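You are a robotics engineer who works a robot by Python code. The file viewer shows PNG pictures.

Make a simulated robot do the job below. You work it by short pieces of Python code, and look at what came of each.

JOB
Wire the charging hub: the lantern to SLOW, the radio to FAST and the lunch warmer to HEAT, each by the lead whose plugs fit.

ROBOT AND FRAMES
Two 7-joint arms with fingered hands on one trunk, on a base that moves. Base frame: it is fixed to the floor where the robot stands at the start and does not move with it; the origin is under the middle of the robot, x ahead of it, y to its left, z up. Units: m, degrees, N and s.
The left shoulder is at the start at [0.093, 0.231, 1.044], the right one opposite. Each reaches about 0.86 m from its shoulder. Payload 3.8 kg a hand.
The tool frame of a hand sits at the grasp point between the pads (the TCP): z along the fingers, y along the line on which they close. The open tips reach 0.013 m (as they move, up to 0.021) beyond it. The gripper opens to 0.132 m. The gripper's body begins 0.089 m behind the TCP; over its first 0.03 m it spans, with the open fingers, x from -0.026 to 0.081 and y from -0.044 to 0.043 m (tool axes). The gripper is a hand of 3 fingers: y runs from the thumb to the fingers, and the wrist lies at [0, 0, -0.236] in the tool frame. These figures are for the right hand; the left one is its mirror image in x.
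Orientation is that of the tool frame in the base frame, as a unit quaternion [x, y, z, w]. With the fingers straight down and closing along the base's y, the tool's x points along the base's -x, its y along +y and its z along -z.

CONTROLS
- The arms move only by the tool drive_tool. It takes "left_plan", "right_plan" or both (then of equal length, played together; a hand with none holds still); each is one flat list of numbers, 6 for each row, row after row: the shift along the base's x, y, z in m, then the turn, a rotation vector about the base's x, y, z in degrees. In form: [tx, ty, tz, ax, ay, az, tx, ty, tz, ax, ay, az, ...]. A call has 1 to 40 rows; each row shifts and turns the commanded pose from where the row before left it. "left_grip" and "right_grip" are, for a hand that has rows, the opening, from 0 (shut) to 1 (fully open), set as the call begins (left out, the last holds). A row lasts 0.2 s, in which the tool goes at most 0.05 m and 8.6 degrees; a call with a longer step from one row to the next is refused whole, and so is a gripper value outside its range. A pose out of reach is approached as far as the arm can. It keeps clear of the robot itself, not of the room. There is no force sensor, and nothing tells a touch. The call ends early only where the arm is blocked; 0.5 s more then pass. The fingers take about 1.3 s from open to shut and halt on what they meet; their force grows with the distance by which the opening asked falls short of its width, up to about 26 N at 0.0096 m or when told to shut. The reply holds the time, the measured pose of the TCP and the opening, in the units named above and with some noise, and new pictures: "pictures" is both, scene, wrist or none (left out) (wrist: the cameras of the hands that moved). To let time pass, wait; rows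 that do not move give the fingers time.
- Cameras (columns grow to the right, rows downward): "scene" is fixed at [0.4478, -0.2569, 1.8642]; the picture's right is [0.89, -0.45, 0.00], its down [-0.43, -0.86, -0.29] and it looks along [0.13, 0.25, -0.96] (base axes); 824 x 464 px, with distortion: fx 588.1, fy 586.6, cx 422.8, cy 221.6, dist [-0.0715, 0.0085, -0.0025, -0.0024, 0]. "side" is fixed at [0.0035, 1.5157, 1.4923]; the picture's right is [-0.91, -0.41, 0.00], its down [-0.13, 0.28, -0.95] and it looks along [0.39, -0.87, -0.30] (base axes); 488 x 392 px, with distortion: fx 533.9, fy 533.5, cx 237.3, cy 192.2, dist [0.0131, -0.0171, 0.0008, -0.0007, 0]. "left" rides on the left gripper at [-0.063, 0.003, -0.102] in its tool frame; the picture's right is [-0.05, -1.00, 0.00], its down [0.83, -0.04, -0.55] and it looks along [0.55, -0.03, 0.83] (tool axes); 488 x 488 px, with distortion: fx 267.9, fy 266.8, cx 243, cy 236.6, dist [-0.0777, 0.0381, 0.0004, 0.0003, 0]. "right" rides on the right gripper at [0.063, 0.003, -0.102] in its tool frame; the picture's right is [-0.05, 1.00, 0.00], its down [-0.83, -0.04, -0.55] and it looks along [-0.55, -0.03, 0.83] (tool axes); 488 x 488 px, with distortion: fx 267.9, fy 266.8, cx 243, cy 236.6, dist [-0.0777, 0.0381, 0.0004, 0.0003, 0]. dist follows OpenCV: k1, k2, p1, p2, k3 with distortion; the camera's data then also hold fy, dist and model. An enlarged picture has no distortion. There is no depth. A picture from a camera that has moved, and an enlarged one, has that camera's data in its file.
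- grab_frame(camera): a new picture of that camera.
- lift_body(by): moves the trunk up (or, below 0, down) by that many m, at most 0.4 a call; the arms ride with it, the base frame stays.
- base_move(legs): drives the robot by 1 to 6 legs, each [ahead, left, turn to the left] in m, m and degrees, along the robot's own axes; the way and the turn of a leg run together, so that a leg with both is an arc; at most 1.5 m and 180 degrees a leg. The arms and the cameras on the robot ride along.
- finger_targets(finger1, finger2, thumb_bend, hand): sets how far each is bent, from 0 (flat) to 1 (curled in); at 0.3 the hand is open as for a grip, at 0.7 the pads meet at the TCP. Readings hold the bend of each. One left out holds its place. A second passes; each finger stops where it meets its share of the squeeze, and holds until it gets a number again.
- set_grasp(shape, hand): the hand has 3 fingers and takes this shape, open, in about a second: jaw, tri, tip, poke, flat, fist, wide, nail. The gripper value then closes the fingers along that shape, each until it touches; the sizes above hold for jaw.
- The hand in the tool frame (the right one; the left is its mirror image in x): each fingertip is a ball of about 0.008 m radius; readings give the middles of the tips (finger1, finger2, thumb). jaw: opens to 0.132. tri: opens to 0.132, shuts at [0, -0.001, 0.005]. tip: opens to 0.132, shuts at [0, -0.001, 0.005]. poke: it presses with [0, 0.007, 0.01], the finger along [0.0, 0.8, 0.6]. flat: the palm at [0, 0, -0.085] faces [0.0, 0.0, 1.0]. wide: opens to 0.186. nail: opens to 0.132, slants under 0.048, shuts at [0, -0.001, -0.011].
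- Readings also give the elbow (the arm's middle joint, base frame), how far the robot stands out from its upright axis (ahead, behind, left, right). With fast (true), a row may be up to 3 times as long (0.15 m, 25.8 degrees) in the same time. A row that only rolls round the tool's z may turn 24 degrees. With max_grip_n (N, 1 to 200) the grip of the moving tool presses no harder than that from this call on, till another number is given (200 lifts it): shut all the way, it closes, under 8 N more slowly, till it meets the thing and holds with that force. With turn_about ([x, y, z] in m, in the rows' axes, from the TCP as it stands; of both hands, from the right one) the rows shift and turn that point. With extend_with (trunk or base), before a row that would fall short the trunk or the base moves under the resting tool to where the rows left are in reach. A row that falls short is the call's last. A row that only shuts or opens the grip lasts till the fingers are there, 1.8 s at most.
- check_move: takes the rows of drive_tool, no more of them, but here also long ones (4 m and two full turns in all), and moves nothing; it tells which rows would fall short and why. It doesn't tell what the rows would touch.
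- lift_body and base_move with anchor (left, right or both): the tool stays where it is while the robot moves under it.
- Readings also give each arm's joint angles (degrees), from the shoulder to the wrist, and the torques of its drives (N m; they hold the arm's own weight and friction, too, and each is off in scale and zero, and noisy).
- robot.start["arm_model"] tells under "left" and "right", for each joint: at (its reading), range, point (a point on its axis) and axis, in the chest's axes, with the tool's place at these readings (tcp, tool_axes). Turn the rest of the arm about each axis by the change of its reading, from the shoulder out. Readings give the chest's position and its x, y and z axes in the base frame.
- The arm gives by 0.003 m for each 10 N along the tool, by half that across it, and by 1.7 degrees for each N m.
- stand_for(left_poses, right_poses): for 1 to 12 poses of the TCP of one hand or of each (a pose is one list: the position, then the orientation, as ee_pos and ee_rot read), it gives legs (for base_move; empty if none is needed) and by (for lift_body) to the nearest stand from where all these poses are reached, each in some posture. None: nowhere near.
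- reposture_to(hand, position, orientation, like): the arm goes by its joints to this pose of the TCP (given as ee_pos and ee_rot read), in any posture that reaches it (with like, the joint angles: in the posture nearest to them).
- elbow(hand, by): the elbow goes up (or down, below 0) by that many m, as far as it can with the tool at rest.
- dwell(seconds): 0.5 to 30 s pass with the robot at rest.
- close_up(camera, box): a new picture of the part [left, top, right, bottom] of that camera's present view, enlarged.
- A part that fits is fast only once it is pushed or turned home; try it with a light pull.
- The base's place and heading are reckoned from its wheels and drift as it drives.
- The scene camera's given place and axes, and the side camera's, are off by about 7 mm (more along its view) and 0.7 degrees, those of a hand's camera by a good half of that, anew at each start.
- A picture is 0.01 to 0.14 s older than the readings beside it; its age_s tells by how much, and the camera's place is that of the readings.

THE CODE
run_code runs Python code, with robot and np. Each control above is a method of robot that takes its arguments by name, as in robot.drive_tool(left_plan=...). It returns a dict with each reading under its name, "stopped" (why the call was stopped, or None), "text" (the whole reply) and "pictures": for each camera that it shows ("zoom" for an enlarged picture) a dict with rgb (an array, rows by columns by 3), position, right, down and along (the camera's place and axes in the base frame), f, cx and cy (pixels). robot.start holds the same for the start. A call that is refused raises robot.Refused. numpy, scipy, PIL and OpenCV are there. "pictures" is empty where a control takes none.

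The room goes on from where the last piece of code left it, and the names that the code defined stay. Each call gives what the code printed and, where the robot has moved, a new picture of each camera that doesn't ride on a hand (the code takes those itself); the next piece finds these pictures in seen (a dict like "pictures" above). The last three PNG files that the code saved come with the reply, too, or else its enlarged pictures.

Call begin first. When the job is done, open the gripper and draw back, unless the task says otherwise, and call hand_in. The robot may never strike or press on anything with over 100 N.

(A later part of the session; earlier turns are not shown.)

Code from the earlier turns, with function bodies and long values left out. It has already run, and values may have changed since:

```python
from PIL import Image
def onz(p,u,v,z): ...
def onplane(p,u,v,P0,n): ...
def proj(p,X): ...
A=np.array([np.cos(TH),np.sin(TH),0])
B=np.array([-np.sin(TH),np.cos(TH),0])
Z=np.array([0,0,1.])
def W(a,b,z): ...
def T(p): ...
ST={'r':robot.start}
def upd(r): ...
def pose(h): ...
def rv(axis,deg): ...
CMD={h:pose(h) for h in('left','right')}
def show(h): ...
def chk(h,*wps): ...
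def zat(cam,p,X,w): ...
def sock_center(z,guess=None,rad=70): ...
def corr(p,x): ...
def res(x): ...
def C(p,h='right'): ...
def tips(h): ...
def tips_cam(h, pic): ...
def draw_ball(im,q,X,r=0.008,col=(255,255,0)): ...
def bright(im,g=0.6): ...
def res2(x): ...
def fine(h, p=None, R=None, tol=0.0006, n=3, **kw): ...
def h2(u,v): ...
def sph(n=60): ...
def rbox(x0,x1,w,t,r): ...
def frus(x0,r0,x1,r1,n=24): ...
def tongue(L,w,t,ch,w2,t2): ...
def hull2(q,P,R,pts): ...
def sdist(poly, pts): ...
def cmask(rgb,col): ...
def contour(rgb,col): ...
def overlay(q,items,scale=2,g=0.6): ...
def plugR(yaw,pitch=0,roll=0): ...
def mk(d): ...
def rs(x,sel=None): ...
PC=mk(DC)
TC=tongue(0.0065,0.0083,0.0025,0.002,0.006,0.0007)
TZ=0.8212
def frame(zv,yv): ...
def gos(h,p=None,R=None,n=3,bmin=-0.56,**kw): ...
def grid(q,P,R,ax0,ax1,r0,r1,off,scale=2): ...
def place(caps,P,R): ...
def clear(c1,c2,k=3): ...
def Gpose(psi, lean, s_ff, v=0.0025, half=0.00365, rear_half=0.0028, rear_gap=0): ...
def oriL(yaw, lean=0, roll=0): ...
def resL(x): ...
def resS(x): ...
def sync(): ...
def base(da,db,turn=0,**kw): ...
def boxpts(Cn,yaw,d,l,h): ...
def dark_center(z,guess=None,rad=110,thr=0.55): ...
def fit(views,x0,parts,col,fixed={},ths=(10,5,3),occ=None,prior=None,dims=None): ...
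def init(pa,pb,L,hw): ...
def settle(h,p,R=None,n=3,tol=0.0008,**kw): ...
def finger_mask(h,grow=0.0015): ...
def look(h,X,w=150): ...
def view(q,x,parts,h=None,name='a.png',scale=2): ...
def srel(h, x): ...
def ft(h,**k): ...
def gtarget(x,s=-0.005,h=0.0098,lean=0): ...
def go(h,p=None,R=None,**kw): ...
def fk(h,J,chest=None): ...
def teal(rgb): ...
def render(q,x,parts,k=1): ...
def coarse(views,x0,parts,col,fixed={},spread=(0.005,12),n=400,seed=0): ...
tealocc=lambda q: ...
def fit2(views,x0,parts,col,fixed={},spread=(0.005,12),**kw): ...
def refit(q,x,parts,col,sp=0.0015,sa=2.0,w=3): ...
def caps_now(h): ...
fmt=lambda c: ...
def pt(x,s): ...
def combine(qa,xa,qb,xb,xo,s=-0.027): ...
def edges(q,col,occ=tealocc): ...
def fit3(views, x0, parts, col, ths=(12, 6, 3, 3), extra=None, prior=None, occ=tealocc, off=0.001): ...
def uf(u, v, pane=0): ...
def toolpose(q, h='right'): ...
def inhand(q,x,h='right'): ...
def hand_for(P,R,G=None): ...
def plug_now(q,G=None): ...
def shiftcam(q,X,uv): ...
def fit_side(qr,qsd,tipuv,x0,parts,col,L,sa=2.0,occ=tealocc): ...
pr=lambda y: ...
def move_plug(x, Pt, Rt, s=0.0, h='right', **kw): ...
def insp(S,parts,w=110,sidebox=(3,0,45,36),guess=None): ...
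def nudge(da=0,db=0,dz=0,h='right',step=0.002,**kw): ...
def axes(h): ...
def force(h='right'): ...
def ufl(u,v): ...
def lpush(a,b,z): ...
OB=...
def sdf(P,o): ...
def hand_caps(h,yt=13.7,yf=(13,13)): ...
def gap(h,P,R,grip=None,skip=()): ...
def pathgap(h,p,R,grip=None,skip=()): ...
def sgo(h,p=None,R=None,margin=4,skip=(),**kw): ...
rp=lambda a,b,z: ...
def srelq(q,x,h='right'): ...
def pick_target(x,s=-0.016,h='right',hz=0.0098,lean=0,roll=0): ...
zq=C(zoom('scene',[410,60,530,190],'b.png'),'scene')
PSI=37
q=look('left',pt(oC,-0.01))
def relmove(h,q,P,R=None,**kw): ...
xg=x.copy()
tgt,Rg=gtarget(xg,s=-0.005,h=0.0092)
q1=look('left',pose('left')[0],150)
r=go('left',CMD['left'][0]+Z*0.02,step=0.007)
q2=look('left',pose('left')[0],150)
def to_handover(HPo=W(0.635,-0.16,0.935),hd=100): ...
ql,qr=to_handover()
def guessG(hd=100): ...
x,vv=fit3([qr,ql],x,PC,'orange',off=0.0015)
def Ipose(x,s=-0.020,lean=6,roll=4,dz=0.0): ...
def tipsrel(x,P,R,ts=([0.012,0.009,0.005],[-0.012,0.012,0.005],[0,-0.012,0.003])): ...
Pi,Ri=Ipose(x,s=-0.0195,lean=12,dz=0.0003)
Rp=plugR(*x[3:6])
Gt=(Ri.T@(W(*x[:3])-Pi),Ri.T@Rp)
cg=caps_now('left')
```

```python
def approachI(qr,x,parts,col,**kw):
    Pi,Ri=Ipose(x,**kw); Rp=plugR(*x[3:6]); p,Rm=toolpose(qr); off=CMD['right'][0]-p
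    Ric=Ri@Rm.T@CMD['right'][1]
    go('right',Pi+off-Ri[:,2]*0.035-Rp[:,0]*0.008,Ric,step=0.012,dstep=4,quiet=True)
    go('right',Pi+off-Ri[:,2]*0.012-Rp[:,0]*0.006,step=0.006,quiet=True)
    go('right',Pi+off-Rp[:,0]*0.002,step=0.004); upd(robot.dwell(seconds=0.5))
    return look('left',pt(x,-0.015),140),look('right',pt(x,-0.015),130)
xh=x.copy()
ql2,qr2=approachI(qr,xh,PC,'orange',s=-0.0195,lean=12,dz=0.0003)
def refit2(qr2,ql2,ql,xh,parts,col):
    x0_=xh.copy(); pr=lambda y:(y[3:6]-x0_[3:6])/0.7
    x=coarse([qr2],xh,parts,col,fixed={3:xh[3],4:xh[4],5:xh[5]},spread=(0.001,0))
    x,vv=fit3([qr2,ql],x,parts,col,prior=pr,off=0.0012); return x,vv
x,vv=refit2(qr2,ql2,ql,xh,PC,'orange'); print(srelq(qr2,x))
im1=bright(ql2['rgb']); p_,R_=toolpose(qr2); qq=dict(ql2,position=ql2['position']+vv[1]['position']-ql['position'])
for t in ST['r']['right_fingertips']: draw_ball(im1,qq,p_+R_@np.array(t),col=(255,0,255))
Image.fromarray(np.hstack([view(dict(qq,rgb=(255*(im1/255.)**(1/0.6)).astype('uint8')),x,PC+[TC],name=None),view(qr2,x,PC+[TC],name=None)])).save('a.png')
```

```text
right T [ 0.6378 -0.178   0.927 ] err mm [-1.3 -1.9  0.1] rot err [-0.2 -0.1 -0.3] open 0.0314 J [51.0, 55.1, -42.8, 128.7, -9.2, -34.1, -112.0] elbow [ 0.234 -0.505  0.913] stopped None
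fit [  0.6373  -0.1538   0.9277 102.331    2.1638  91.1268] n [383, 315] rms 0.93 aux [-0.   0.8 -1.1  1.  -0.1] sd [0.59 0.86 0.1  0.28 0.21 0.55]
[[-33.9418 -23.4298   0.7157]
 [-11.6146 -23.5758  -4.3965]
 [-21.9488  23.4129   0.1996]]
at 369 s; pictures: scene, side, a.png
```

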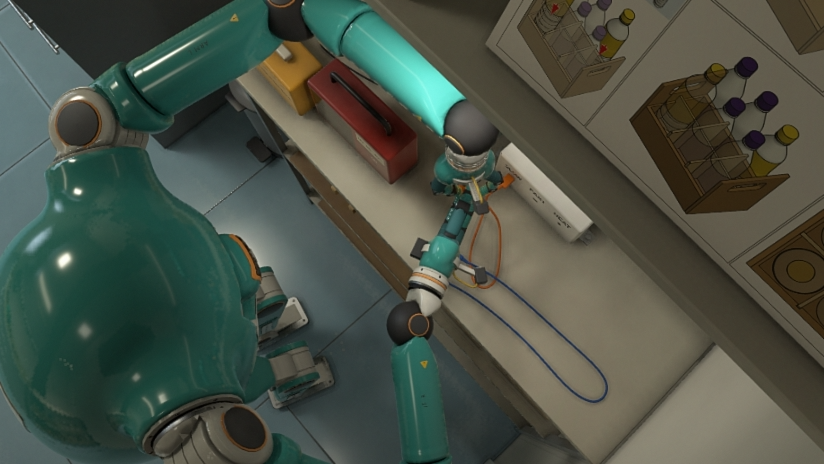

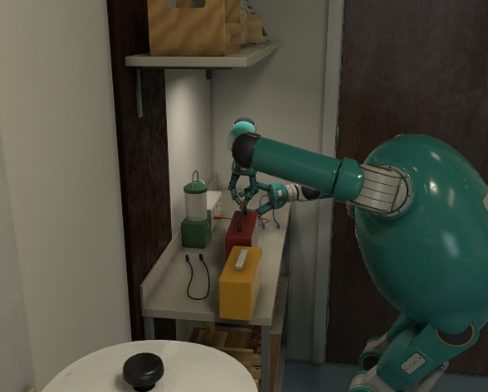

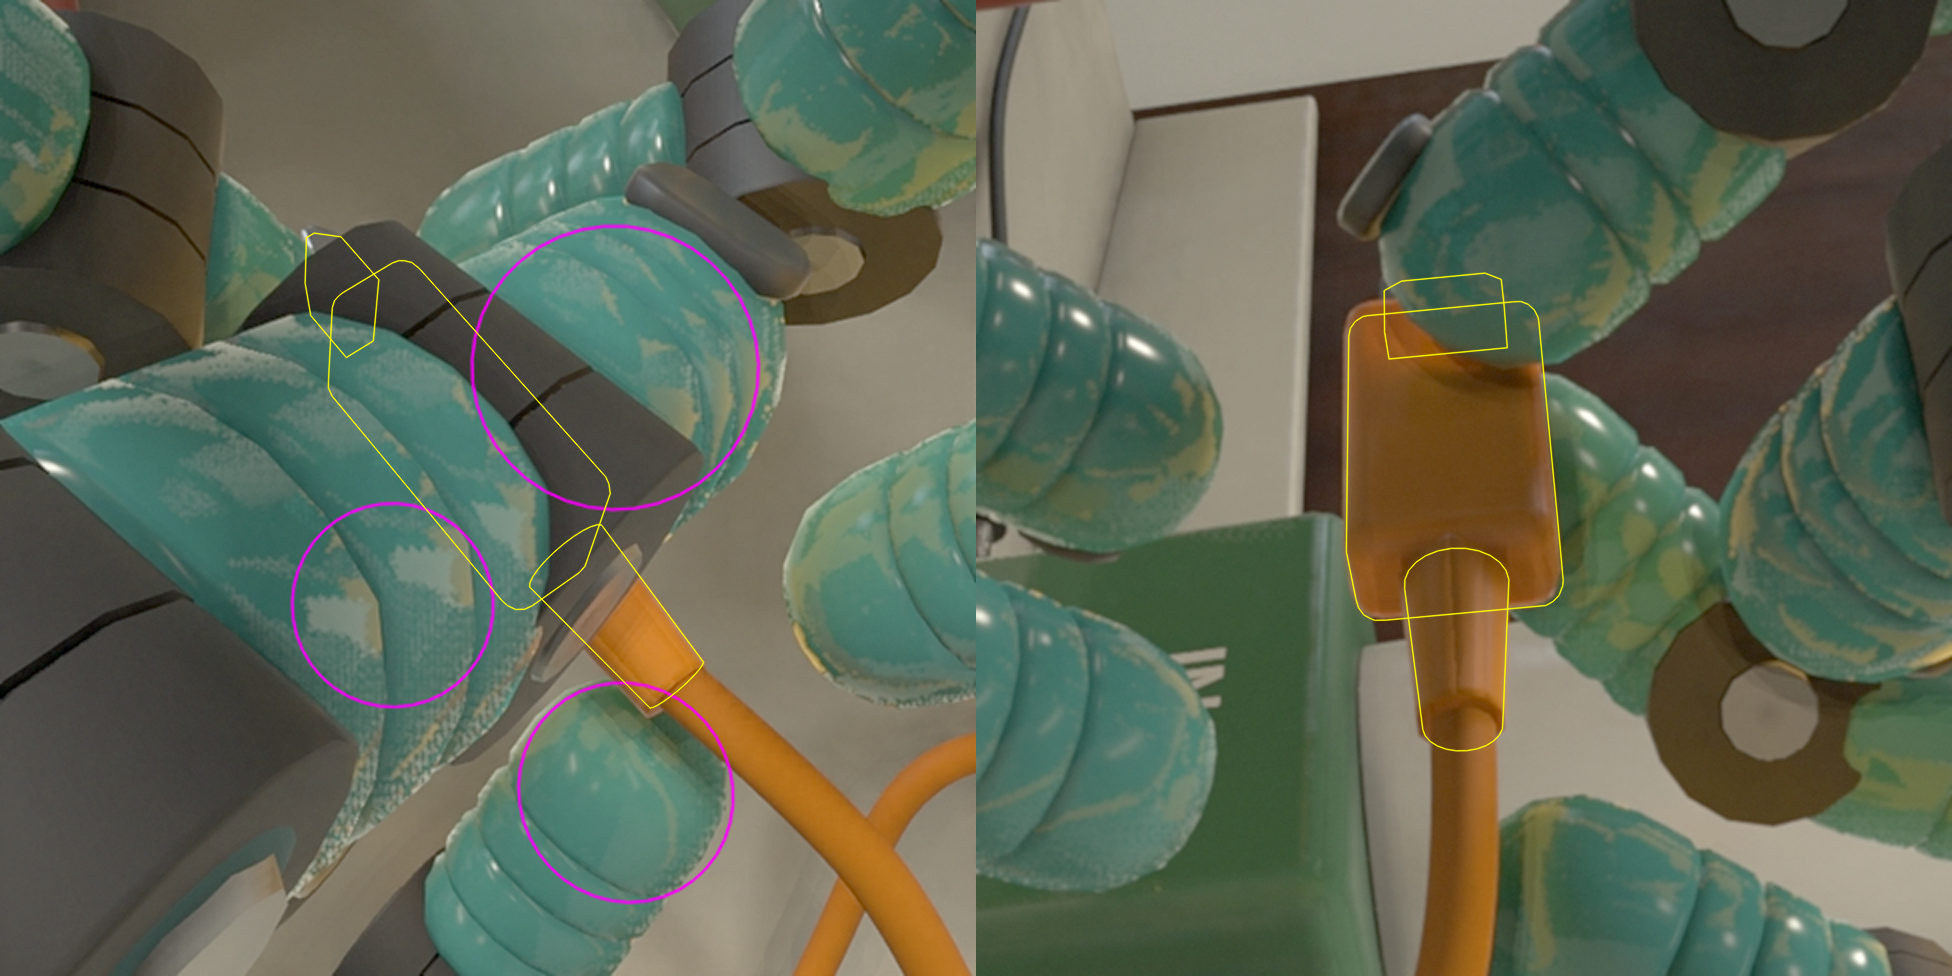

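```python
Rp=plugR(*x[3:6])
r=go('right',CMD['right'][0]+Rp@np.array([0.003,0,0.0013]),step=0.002,quiet=True); upd(robot.dwell(seconds=0.5))
qr3=look('right',pt(x,-0.015),130); x3,vv=refit2(qr3,ql2,ql,x,PC,'orange'); print(srelq(qr3,x3))
r=go('right',grip=0.0,max_grip_n=12,quiet=True); upd(robot.dwell(seconds=0.5)); print(ST['r']['right_fingertips'],ST['r']['left_fingertips'])
qa_=look('right',pt(x,-0.015),130)
Image.fromarray(np.hstack([view(qr3,x3,PC+[TC],name=None),view(qa_,None,None,name=None)])).save('a.png')
```

```text
fit [  0.6366  -0.1547   0.9275 101.9707   1.1754  90.9279] n [449, 314] rms 1.15 aux [-0.5 -0.2 -1.4  0.3 -0.1] sd [0.53 0.78 0.08 0.27 0.19 0.54]
[[-28.5701 -23.776    3.3108]
 [ -6.2858 -23.4955  -1.98  ]
 [-17.426   23.2772   2.9265]]
[[0.0118, 0.0089, 0.004], [-0.0122, 0.0134, 0.0053], [-0.0004, -0.0138, 0.004]] [[-0.0123, 0.0368, 0.0051], [0.0117, 0.012, 0.0055], [0.0002, -0.0052, 0.0033]]
at 373 s; pictures: scene, side, a.png
```

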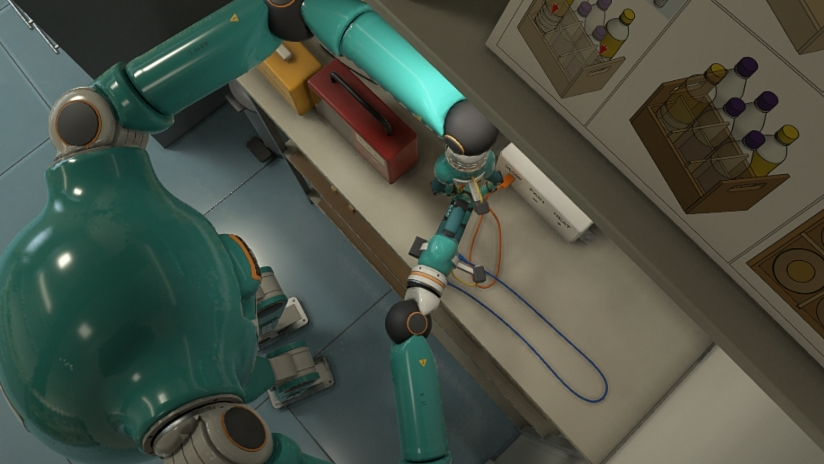

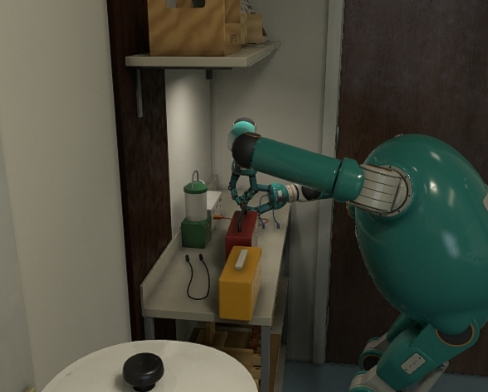

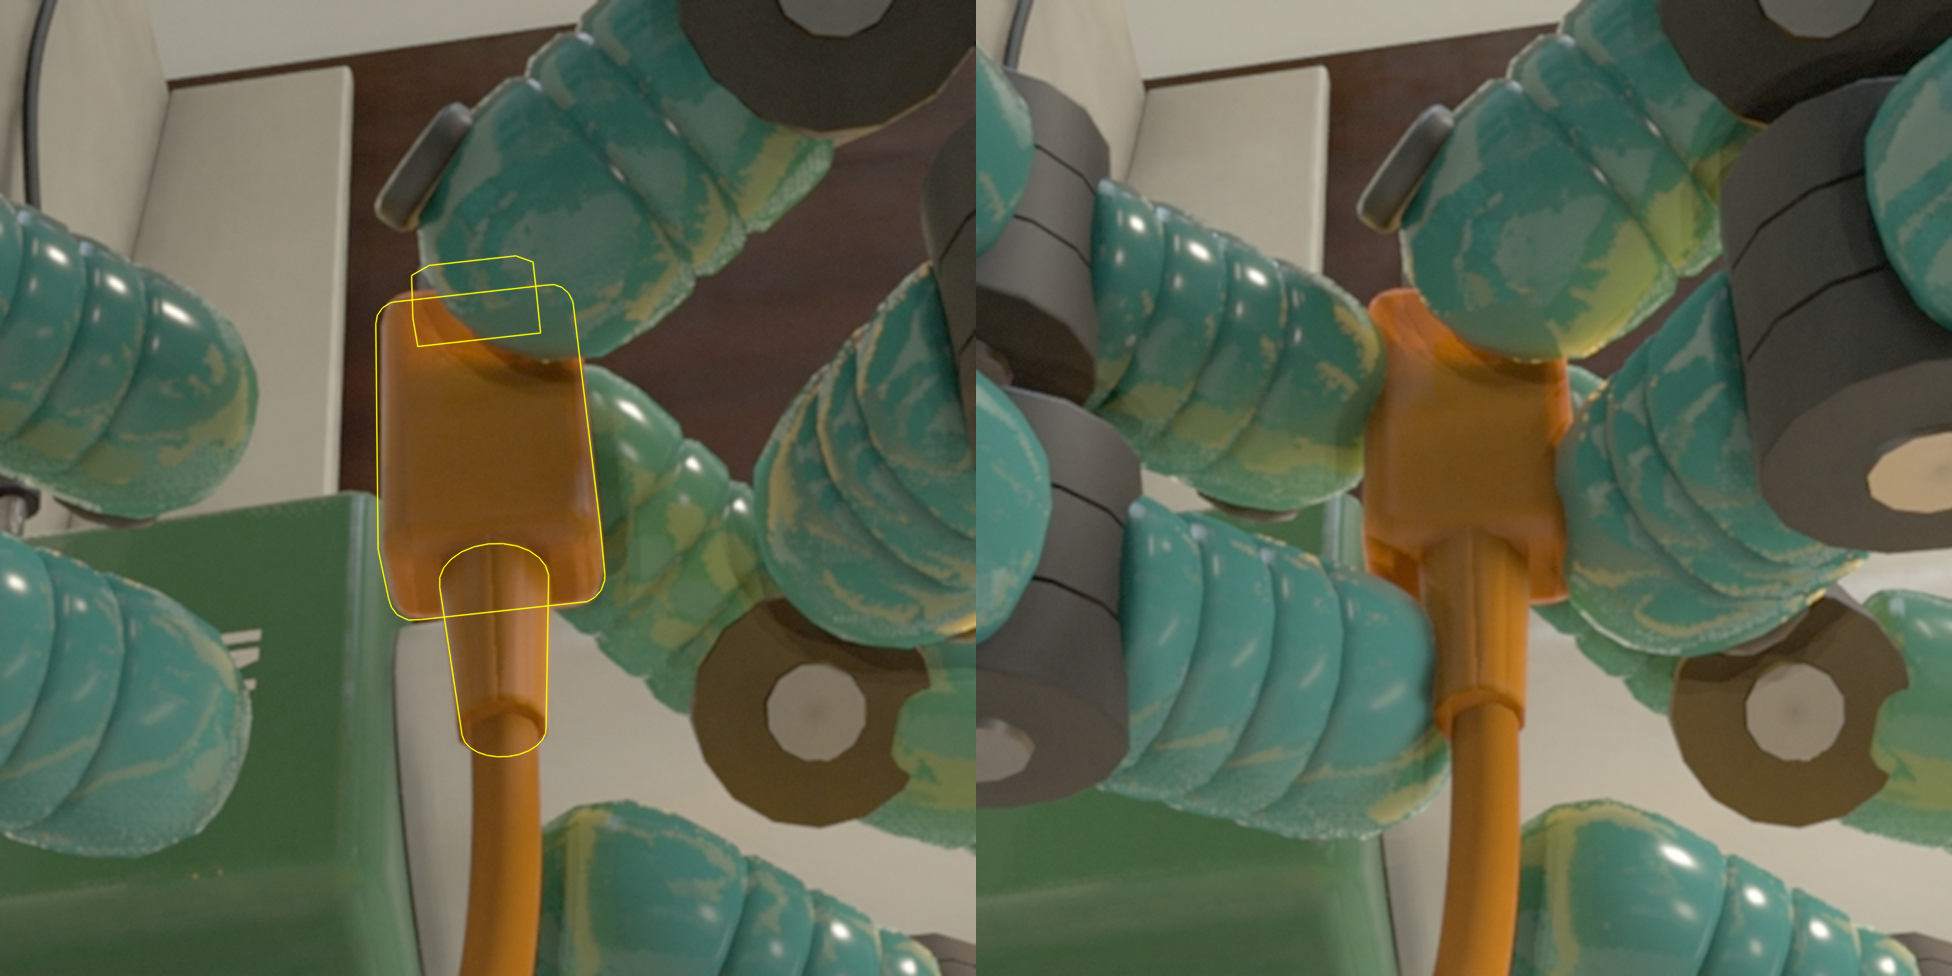

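```python
def releaseG(x):
    Rp=plugR(*x[3:6])
    ft('left',finger2=0.62,thumb_bend=0.60); upd(robot.dwell(seconds=0.5)); print(ST['r']['right_fingertips'])
    cg=caps_now('left'); ci=caps_now('right'); dirn=(Z+Rp[:,0]*0.25+A*0.1)
    print([fmt(clear([(n,a+dirn*d,b+dirn*d,r_) for n,a,b,r_ in cg],ci,1)) for d in (0,0.005,0.01,0.02,0.03)])
    go('left',CMD['left'][0]+dirn*0.06,step=0.01,quiet=True)
    sgo('left',W(*x[:3])+W(0.0,0.055,0.075),oriL(100,-20),step=0.015,grip=0.35,quiet=True)
    upd(robot.dwell(seconds=0.5))
    return look('left',pt(x,-0.010),100),look('right',pt(x,-0.012),130)
ql,qr=releaseG(x3)
x1=coarse([qr,ql],x3,PC,'orange',spread=(0.002,4)); x1,vv=fit3([qr,ql],x1,PC,'orange',off=0.0015); print(srelq(qr,x1))
im1=bright(ql['rgb']); p_,R_=toolpose(qr)
for t in ST['r']['right_fingertips']: draw_ball(im1,vv[1],p_+R_@np.array(t),col=(255,0,255))
Image.fromarray(np.hstack([view(dict(vv[1],rgb=(255*(im1/255.)**(1/0.6)).astype('uint8')),x1,PC+[TC],name=None),view(qr,x1,PC+[TC],name=None)])).save('a.png')
```

```text
left tips [[-0.0123, 0.0368, 0.0051], [0.012, 0.0212, 0.0046], [0.0, -0.0244, 0.0044]] bend [0.52, 0.62, 0.6] 0.0478
[[0.0117, 0.0091, 0.0055], [-0.0123, 0.0122, 0.0058], [-0.0003, -0.0129, 0.0034]]
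[[(3.6, 'f20', 'th0')], [(3.0, 'f20', 'th0')], [(3.5, 'f20', 'th0')], [(6.7, 'f10', 'th0')], [(12.0, 'f10', 'th0')]]
fit [  0.6374  -0.1537   0.9292 101.1944   4.2124  91.5266] n [333, 154] rms 1.12 aux [-2.2  0.3 -0.5  0.6 -1. ] sd [0.55 0.92 0.08 0.49 0.2  1.14]
[[-29.7864  -9.9542   4.1632]
 [ -6.4877 -13.7907  -1.1428]
 [-17.561   11.768    0.8326]]
at 378 s; pictures: scene, side, a.png
```

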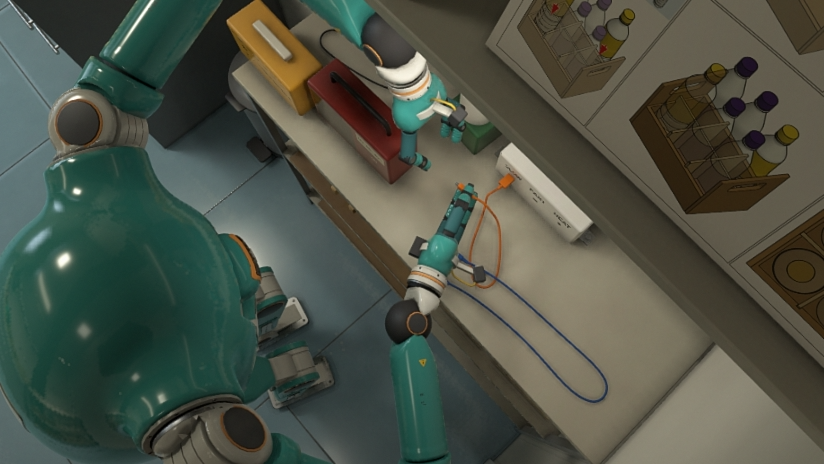

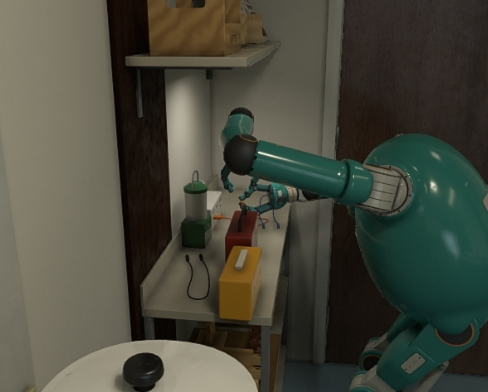

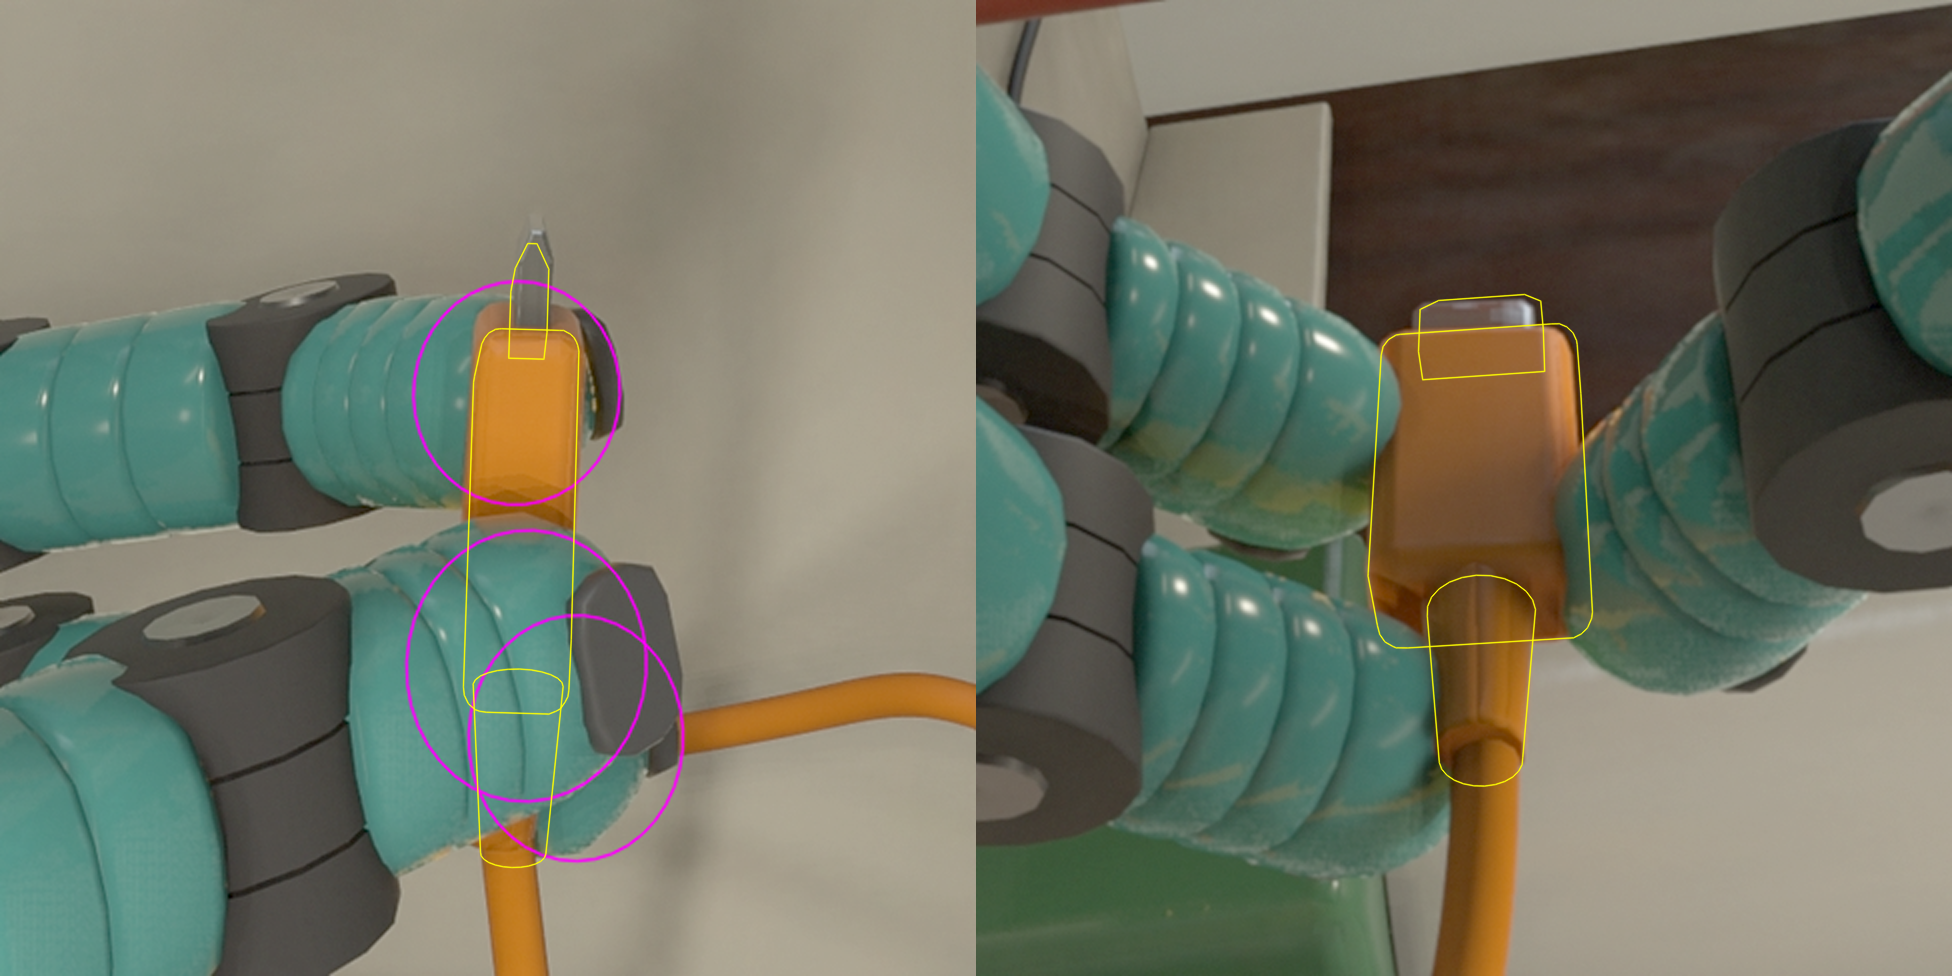

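```python
x1,vv=fit3([qr,ql],x1,PC,'orange',off=0.002,extra=[(1,(0.0065,0.003,0),uf(536,230)),(1,(0,0.005,0),uf(526,330)),(0,(0.0065,0,-0.0003),uf(1472,299,1))],ths=(6,3,3)); print(srelq(qr,x1))
GH=inhand(qr,x1); print(GH)
r=sgo('left',W(0.60,-0.06,1.035),oriL(100,-10),quiet=True)
r=sgo('left',W(0.47,0.10,1.04),oriL(95,0),quiet=True)
S_=onz(zq,376,254,0.8612); print('lantern socket (scene)',T(S_)); S_=W(0.7325,T(S_)[1],0.8615)
wps=[hand_for(W(0.637,-0.151,0.93),plugR(100,0,rl)) for rl in (120,150,180)]+[hand_for(W(0.66,-0.15,0.92),plugR(65,0,180)),hand_for(W(0.69,-0.12,0.90),plugR(30,0,180)),hand_for(W(0.71,-0.09,0.875),plugR(8,0,180)),hand_for(S_-A*0.017,plugR(0,0,180))]
c=chk('right',*wps); assert 'every row' in c['text']
for p,R in wps: r=sgo('right',p,R,dstep=5,step=0.012,quiet=True)
show('right')
q,z,x=insp(S_,PC+[TC],w=130); print(x)
```

```text
fit [  0.6374  -0.1537   0.9289 100.0136   3.533   98.5327] n [342, 29] rms 1.12 aux [-1.  -1.   1.4  0.5  0. ] sd [0.66 1.16 0.09 0.64 0.22 1.2 ]
[[-29.5799  -9.3503   5.8985]
 [ -6.3553 -13.5965   0.5802]
 [-17.6727  11.9167  -0.2938]]
(array([-0.0179, -0.0016,  0.0074]), array([[-0.9693,  0.0486,  0.2411],
       [-0.0358, -0.9977,  0.0575],
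       [ 0.2434,  0.0471,  0.9688]]))
lantern socket (scene) [ 0.7343 -0.0611  0.8612]
every row is in reach
right fingertips at the last pose, as now bent (base frame): [[0.674, 0.125, 0.857], [0.696, 0.135, 0.861], [0.691, 0.109, 0.862]]
right T [ 0.6956 -0.0577  0.8655] err mm [-0.7  2.3  1.2] rot err [-0.3  0.3  0.1] open 0.0057 J [112.1, 21.7, -72.7, 73.6, 74.1, -86.5, -31.9] elbow [ 0.469 -0.292  1.093] stopped None
[  0.7141  -0.0595   0.8621   0.3951  -0.3044 179.8494]
at 393 s; pictures: scene, side, a.png
```

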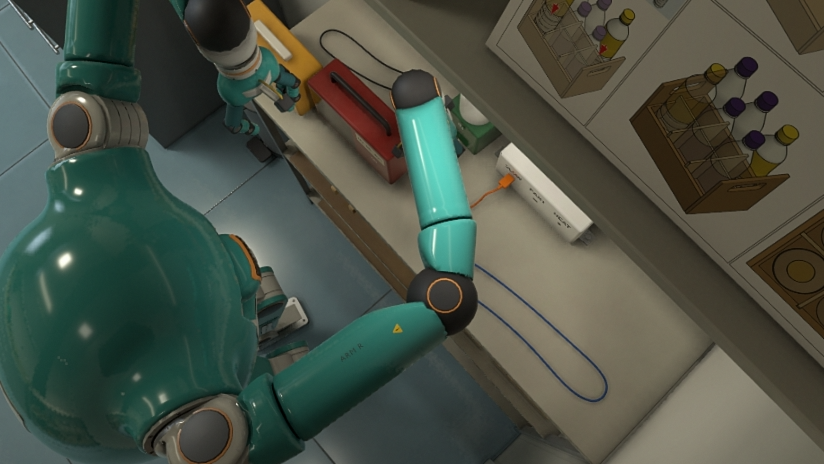

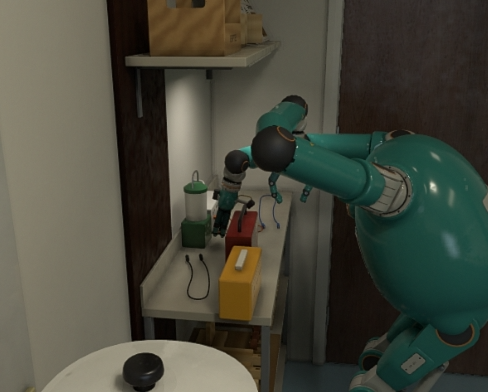

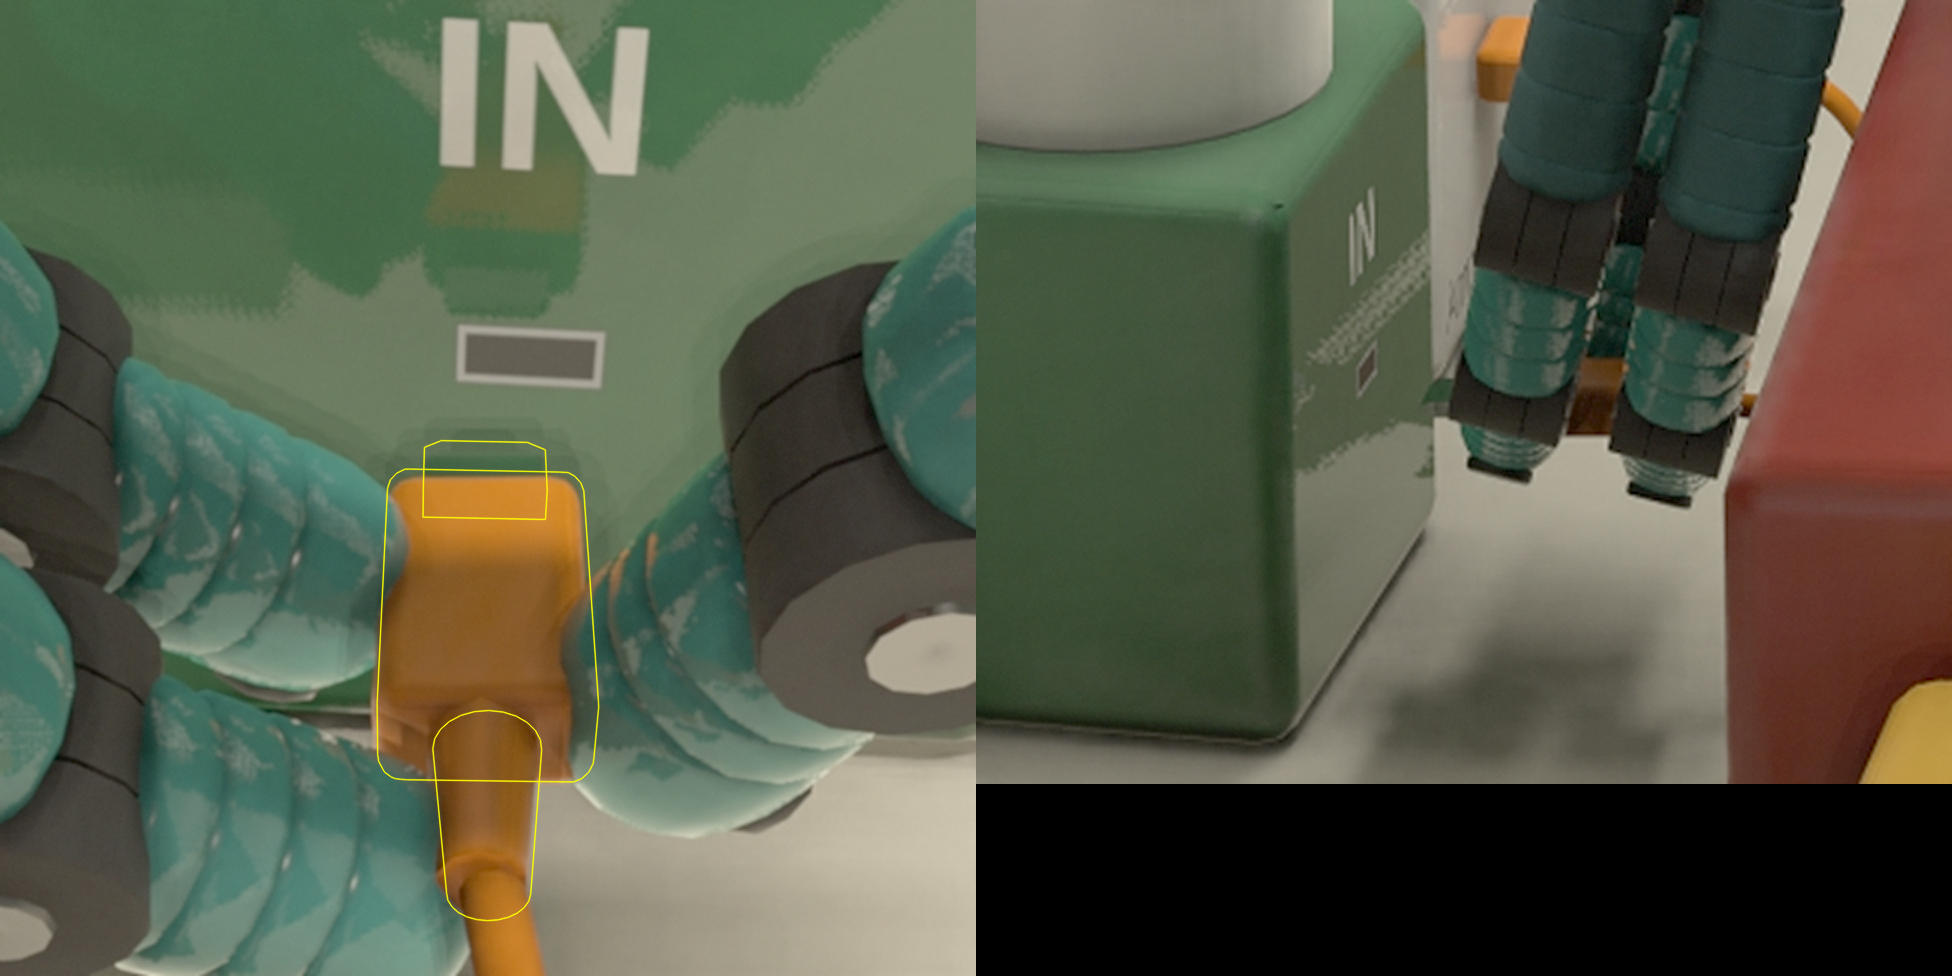

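```python
def edge_yaw(q,a,b,z=TZ):
    P0,P1=T(onz(q,*a,z)),T(onz(q,*b,z)); d=P0-P1; return np.degrees(np.arctan2(-d[0],d[1])),P0,P1
print('lantern yaw scene',edge_yaw(zq,(330,235),(422,332)))
Sx=onplane(q,*uf(531,357),S_,A); print(T(Sx))
print('slot edge',edge_yaw(q,uf(458,325),uf(605,332),Sx[2]+0.0025),edge_yaw(q,uf(457,381),uf(602,388),Sx[2]-0.0025))
print('text',edge_yaw(q,uf(440,165),uf(636,175),Sx[2]+0.015))
qsd=shiftcam(z,Sx,h2(390,371)); x0_=x.copy()
pr=lambda y: np.r_[(proj(qsd,pt(y,0.0065))-np.array(h2(451,398)))/1.0,(proj(qsd,pt(y,-0.019))[1]-h2(0,397)[1])/0.7,(y[3:6]-x0_[3:6])/4.0]
x2=fit3([q],x,PC,'orange',prior=pr,ths=(8,5,3,3))[0]; print('tip - socket',T(pt(x2,0.0065)-Sx)*1000, srelq(q,x2))
im=overlay(qsd,[(W(*x2[:3]),plugR(*x2[3:]),PC+[TC])]); Image.fromarray(np.hstack([view(q,x2,PC+[TC],name=None),np.vstack([im,np.zeros((192,976,3),'uint8')])])).save('a.png')
```

```text
lantern yaw scene (np.float64(-1.2730608816116225), array([ 0.738 , -0.0239,  0.8212]), array([ 0.7363, -0.0999,  0.8212]))
[ 0.7325 -0.063   0.8613]
slot edge (np.float64(-1.8765586074637546), array([ 0.7327, -0.0575,  0.8638]), array([ 0.7324, -0.0683,  0.8638])) (np.float64(-1.9763439771476863), array([ 0.7327, -0.0575,  0.8588]), array([ 0.7323, -0.0684,  0.8588]))
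text (np.float64(-2.1436611676942294), array([ 0.7339, -0.0559,  0.8763]), array([ 0.7334, -0.0696,  0.8763]))
fit [  0.7161  -0.0594   0.8597   0.1301  -3.5101 178.7259] n [182] rms 1.07 aux [0.8] sd [0.2  0.13 0.21 0.3  0.66 1.54]
tip - socket [-9.8925  3.5354 -2.0511] [[-31.433   -9.2861   5.0463]
 [ -8.5614 -13.506   -1.6456]
 [-19.7959  12.0575  -1.391 ]]
at 393 s; pictures: a.png
```

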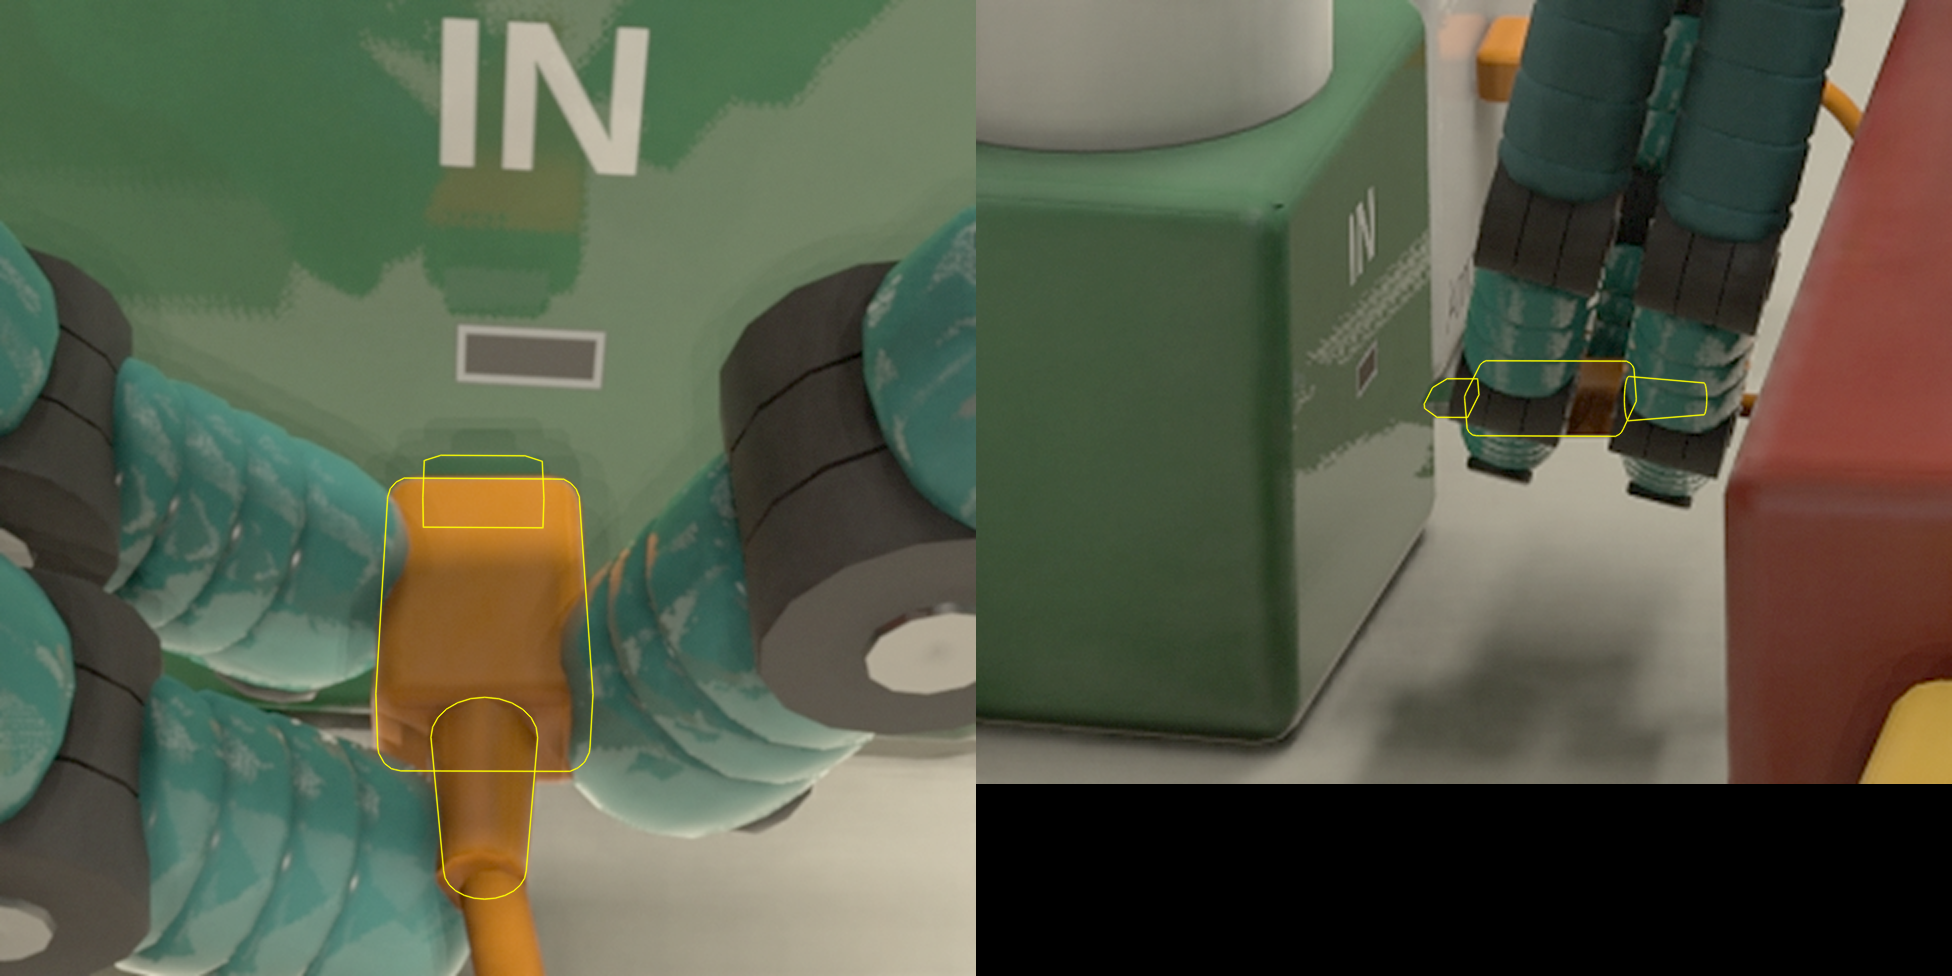

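```python
x2[4]=-2.8; x2[3]=-0.3; x2[:3]=T(Sx+W(-9.9,3.5,-2.05)/1000-plugR(*x2[3:6])[:,0]*0.0065)
GH=inhand(q,x2); LY=-1.5
for k in ('lant','lglass','lcap','lhandle'): o=list(OB[k]); o[0]=(0.77,-0.064); OB[k]=tuple(o)
print(gap('right',*hand_for(Sx-A*0.009,plugR(LY,0,180)))[:3],gap('right',*hand_for(Sx,plugR(LY,0,180)))[:4])
r=move_plug(x2,Sx-plugR(LY)[:,0]*0.0025,plugR(LY,0,180),0.0065,step=0.003,dstep=1.5)
q,z,x=insp(S_,PC+[TC],w=90,sidebox=(3,0,36,29)); print(x)
```

```text
[(3.2, 'radio', 'cam'), (9.6, 'lant', 'f20'), (17.2, 'lcap', 'back')] [(0.6, 'lant', 'f20'), (3.2, 'radio', 'cam'), (8.7, 'lcap', 'back'), (10.7, 'lglass', 'back')]
right T [ 0.7024 -0.064   0.8645] err mm [-1.  -1.  -0.5] rot err [-0.4  0.1  0.2] open 0.0057 J [111.3, 23.2, -72.7, 75.7, 71.7, -84.5, -29.6] elbow [ 0.465 -0.301  1.09 ] stopped None
[  0.7246  -0.0638   0.8615  -1.6197   0.0786 179.7611]
at 394 s; pictures: scene, side, a.png
```

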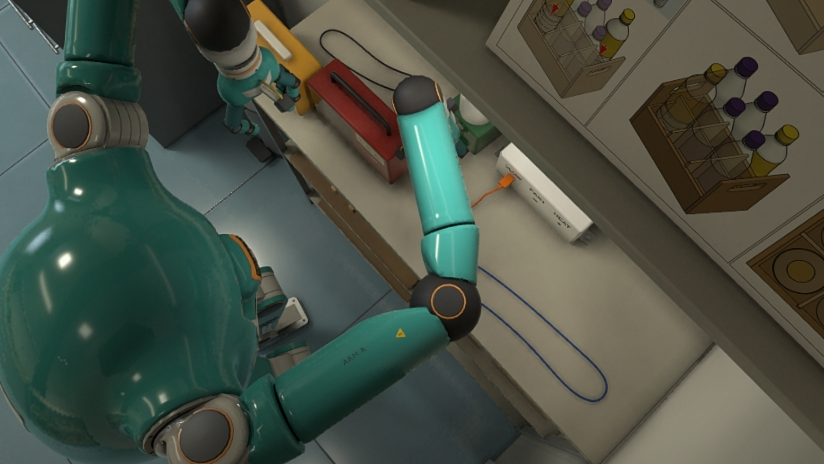

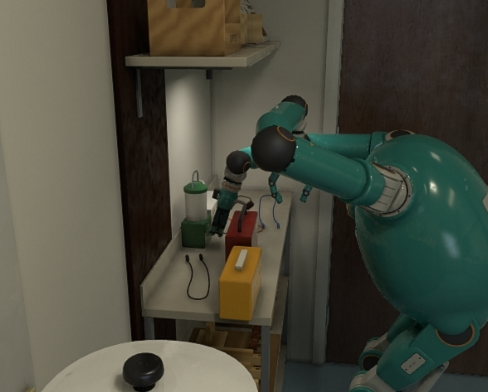

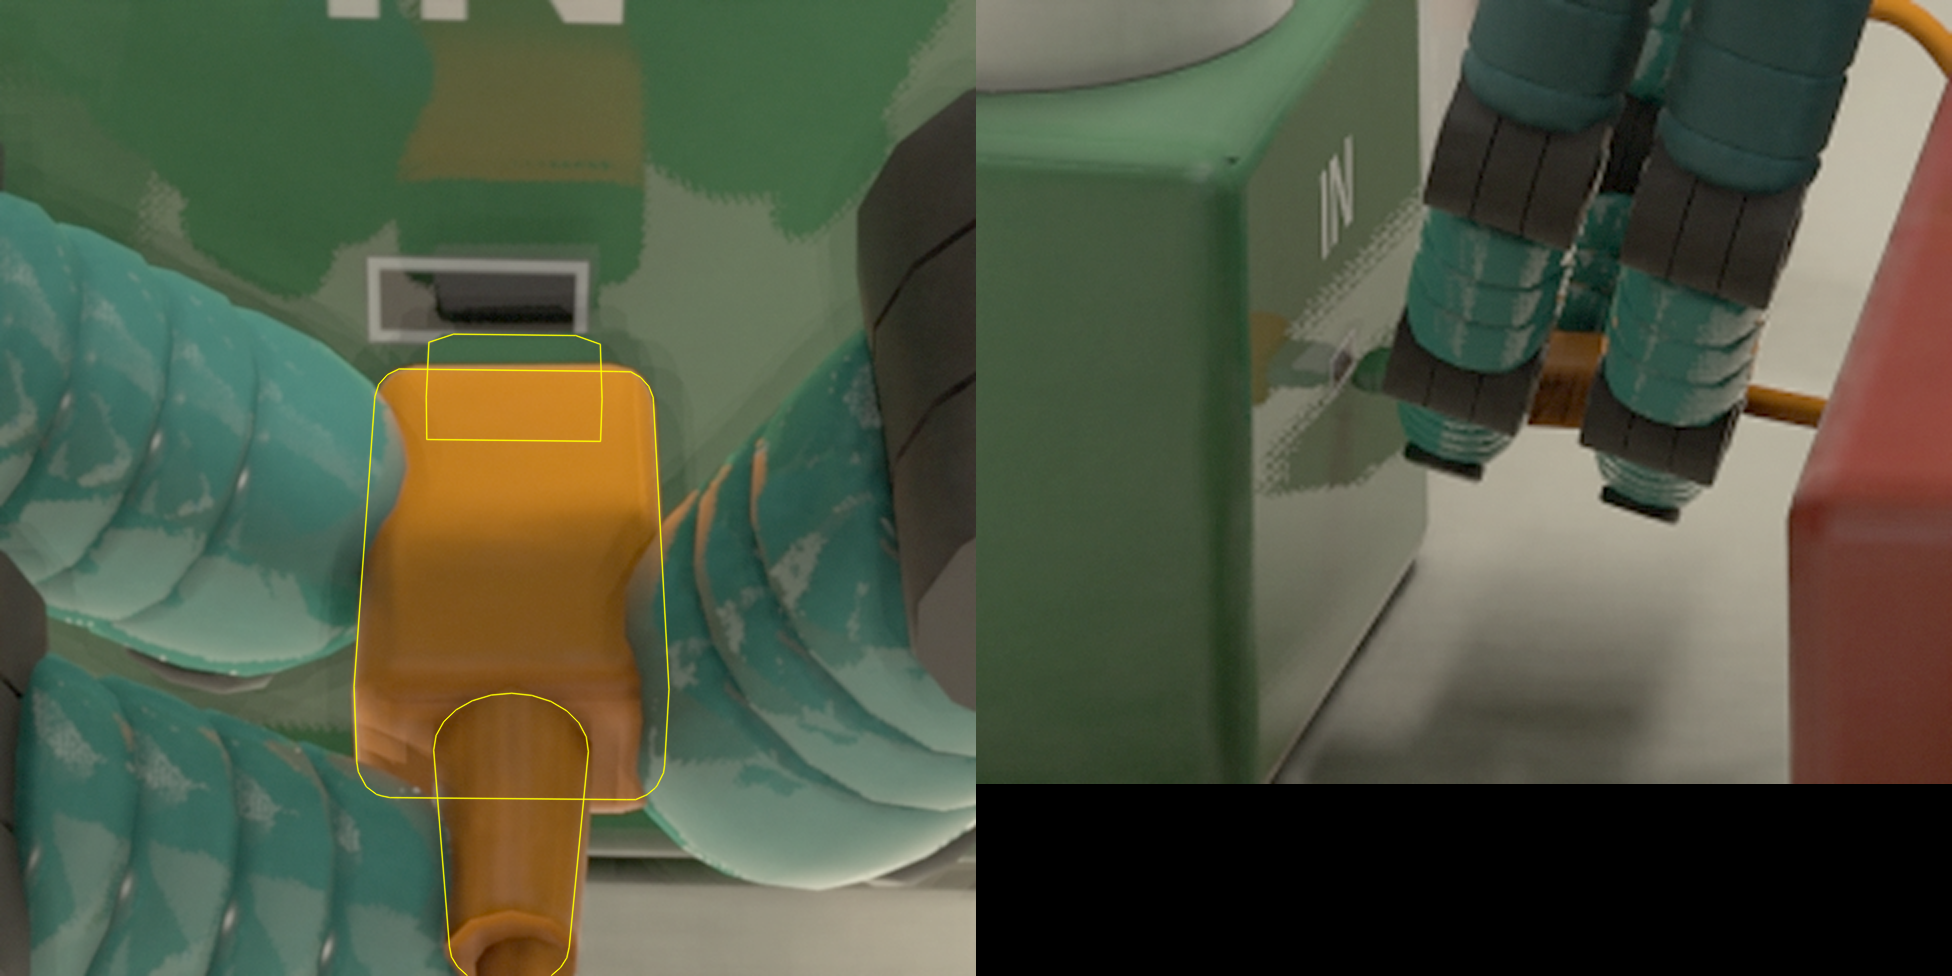

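```python
nudge(-0.4,1.7,1.5)
q,z,x=insp(S_,PC+[TC],w=90,sidebox=(3,0,36,29)); print(x,force())
```

```text
[  0.7219  -0.0633   0.8615  -1.6304   0.1103 179.7311] [ 1.4 -1.1]
at 395 s; pictures: scene, side, a.png
```

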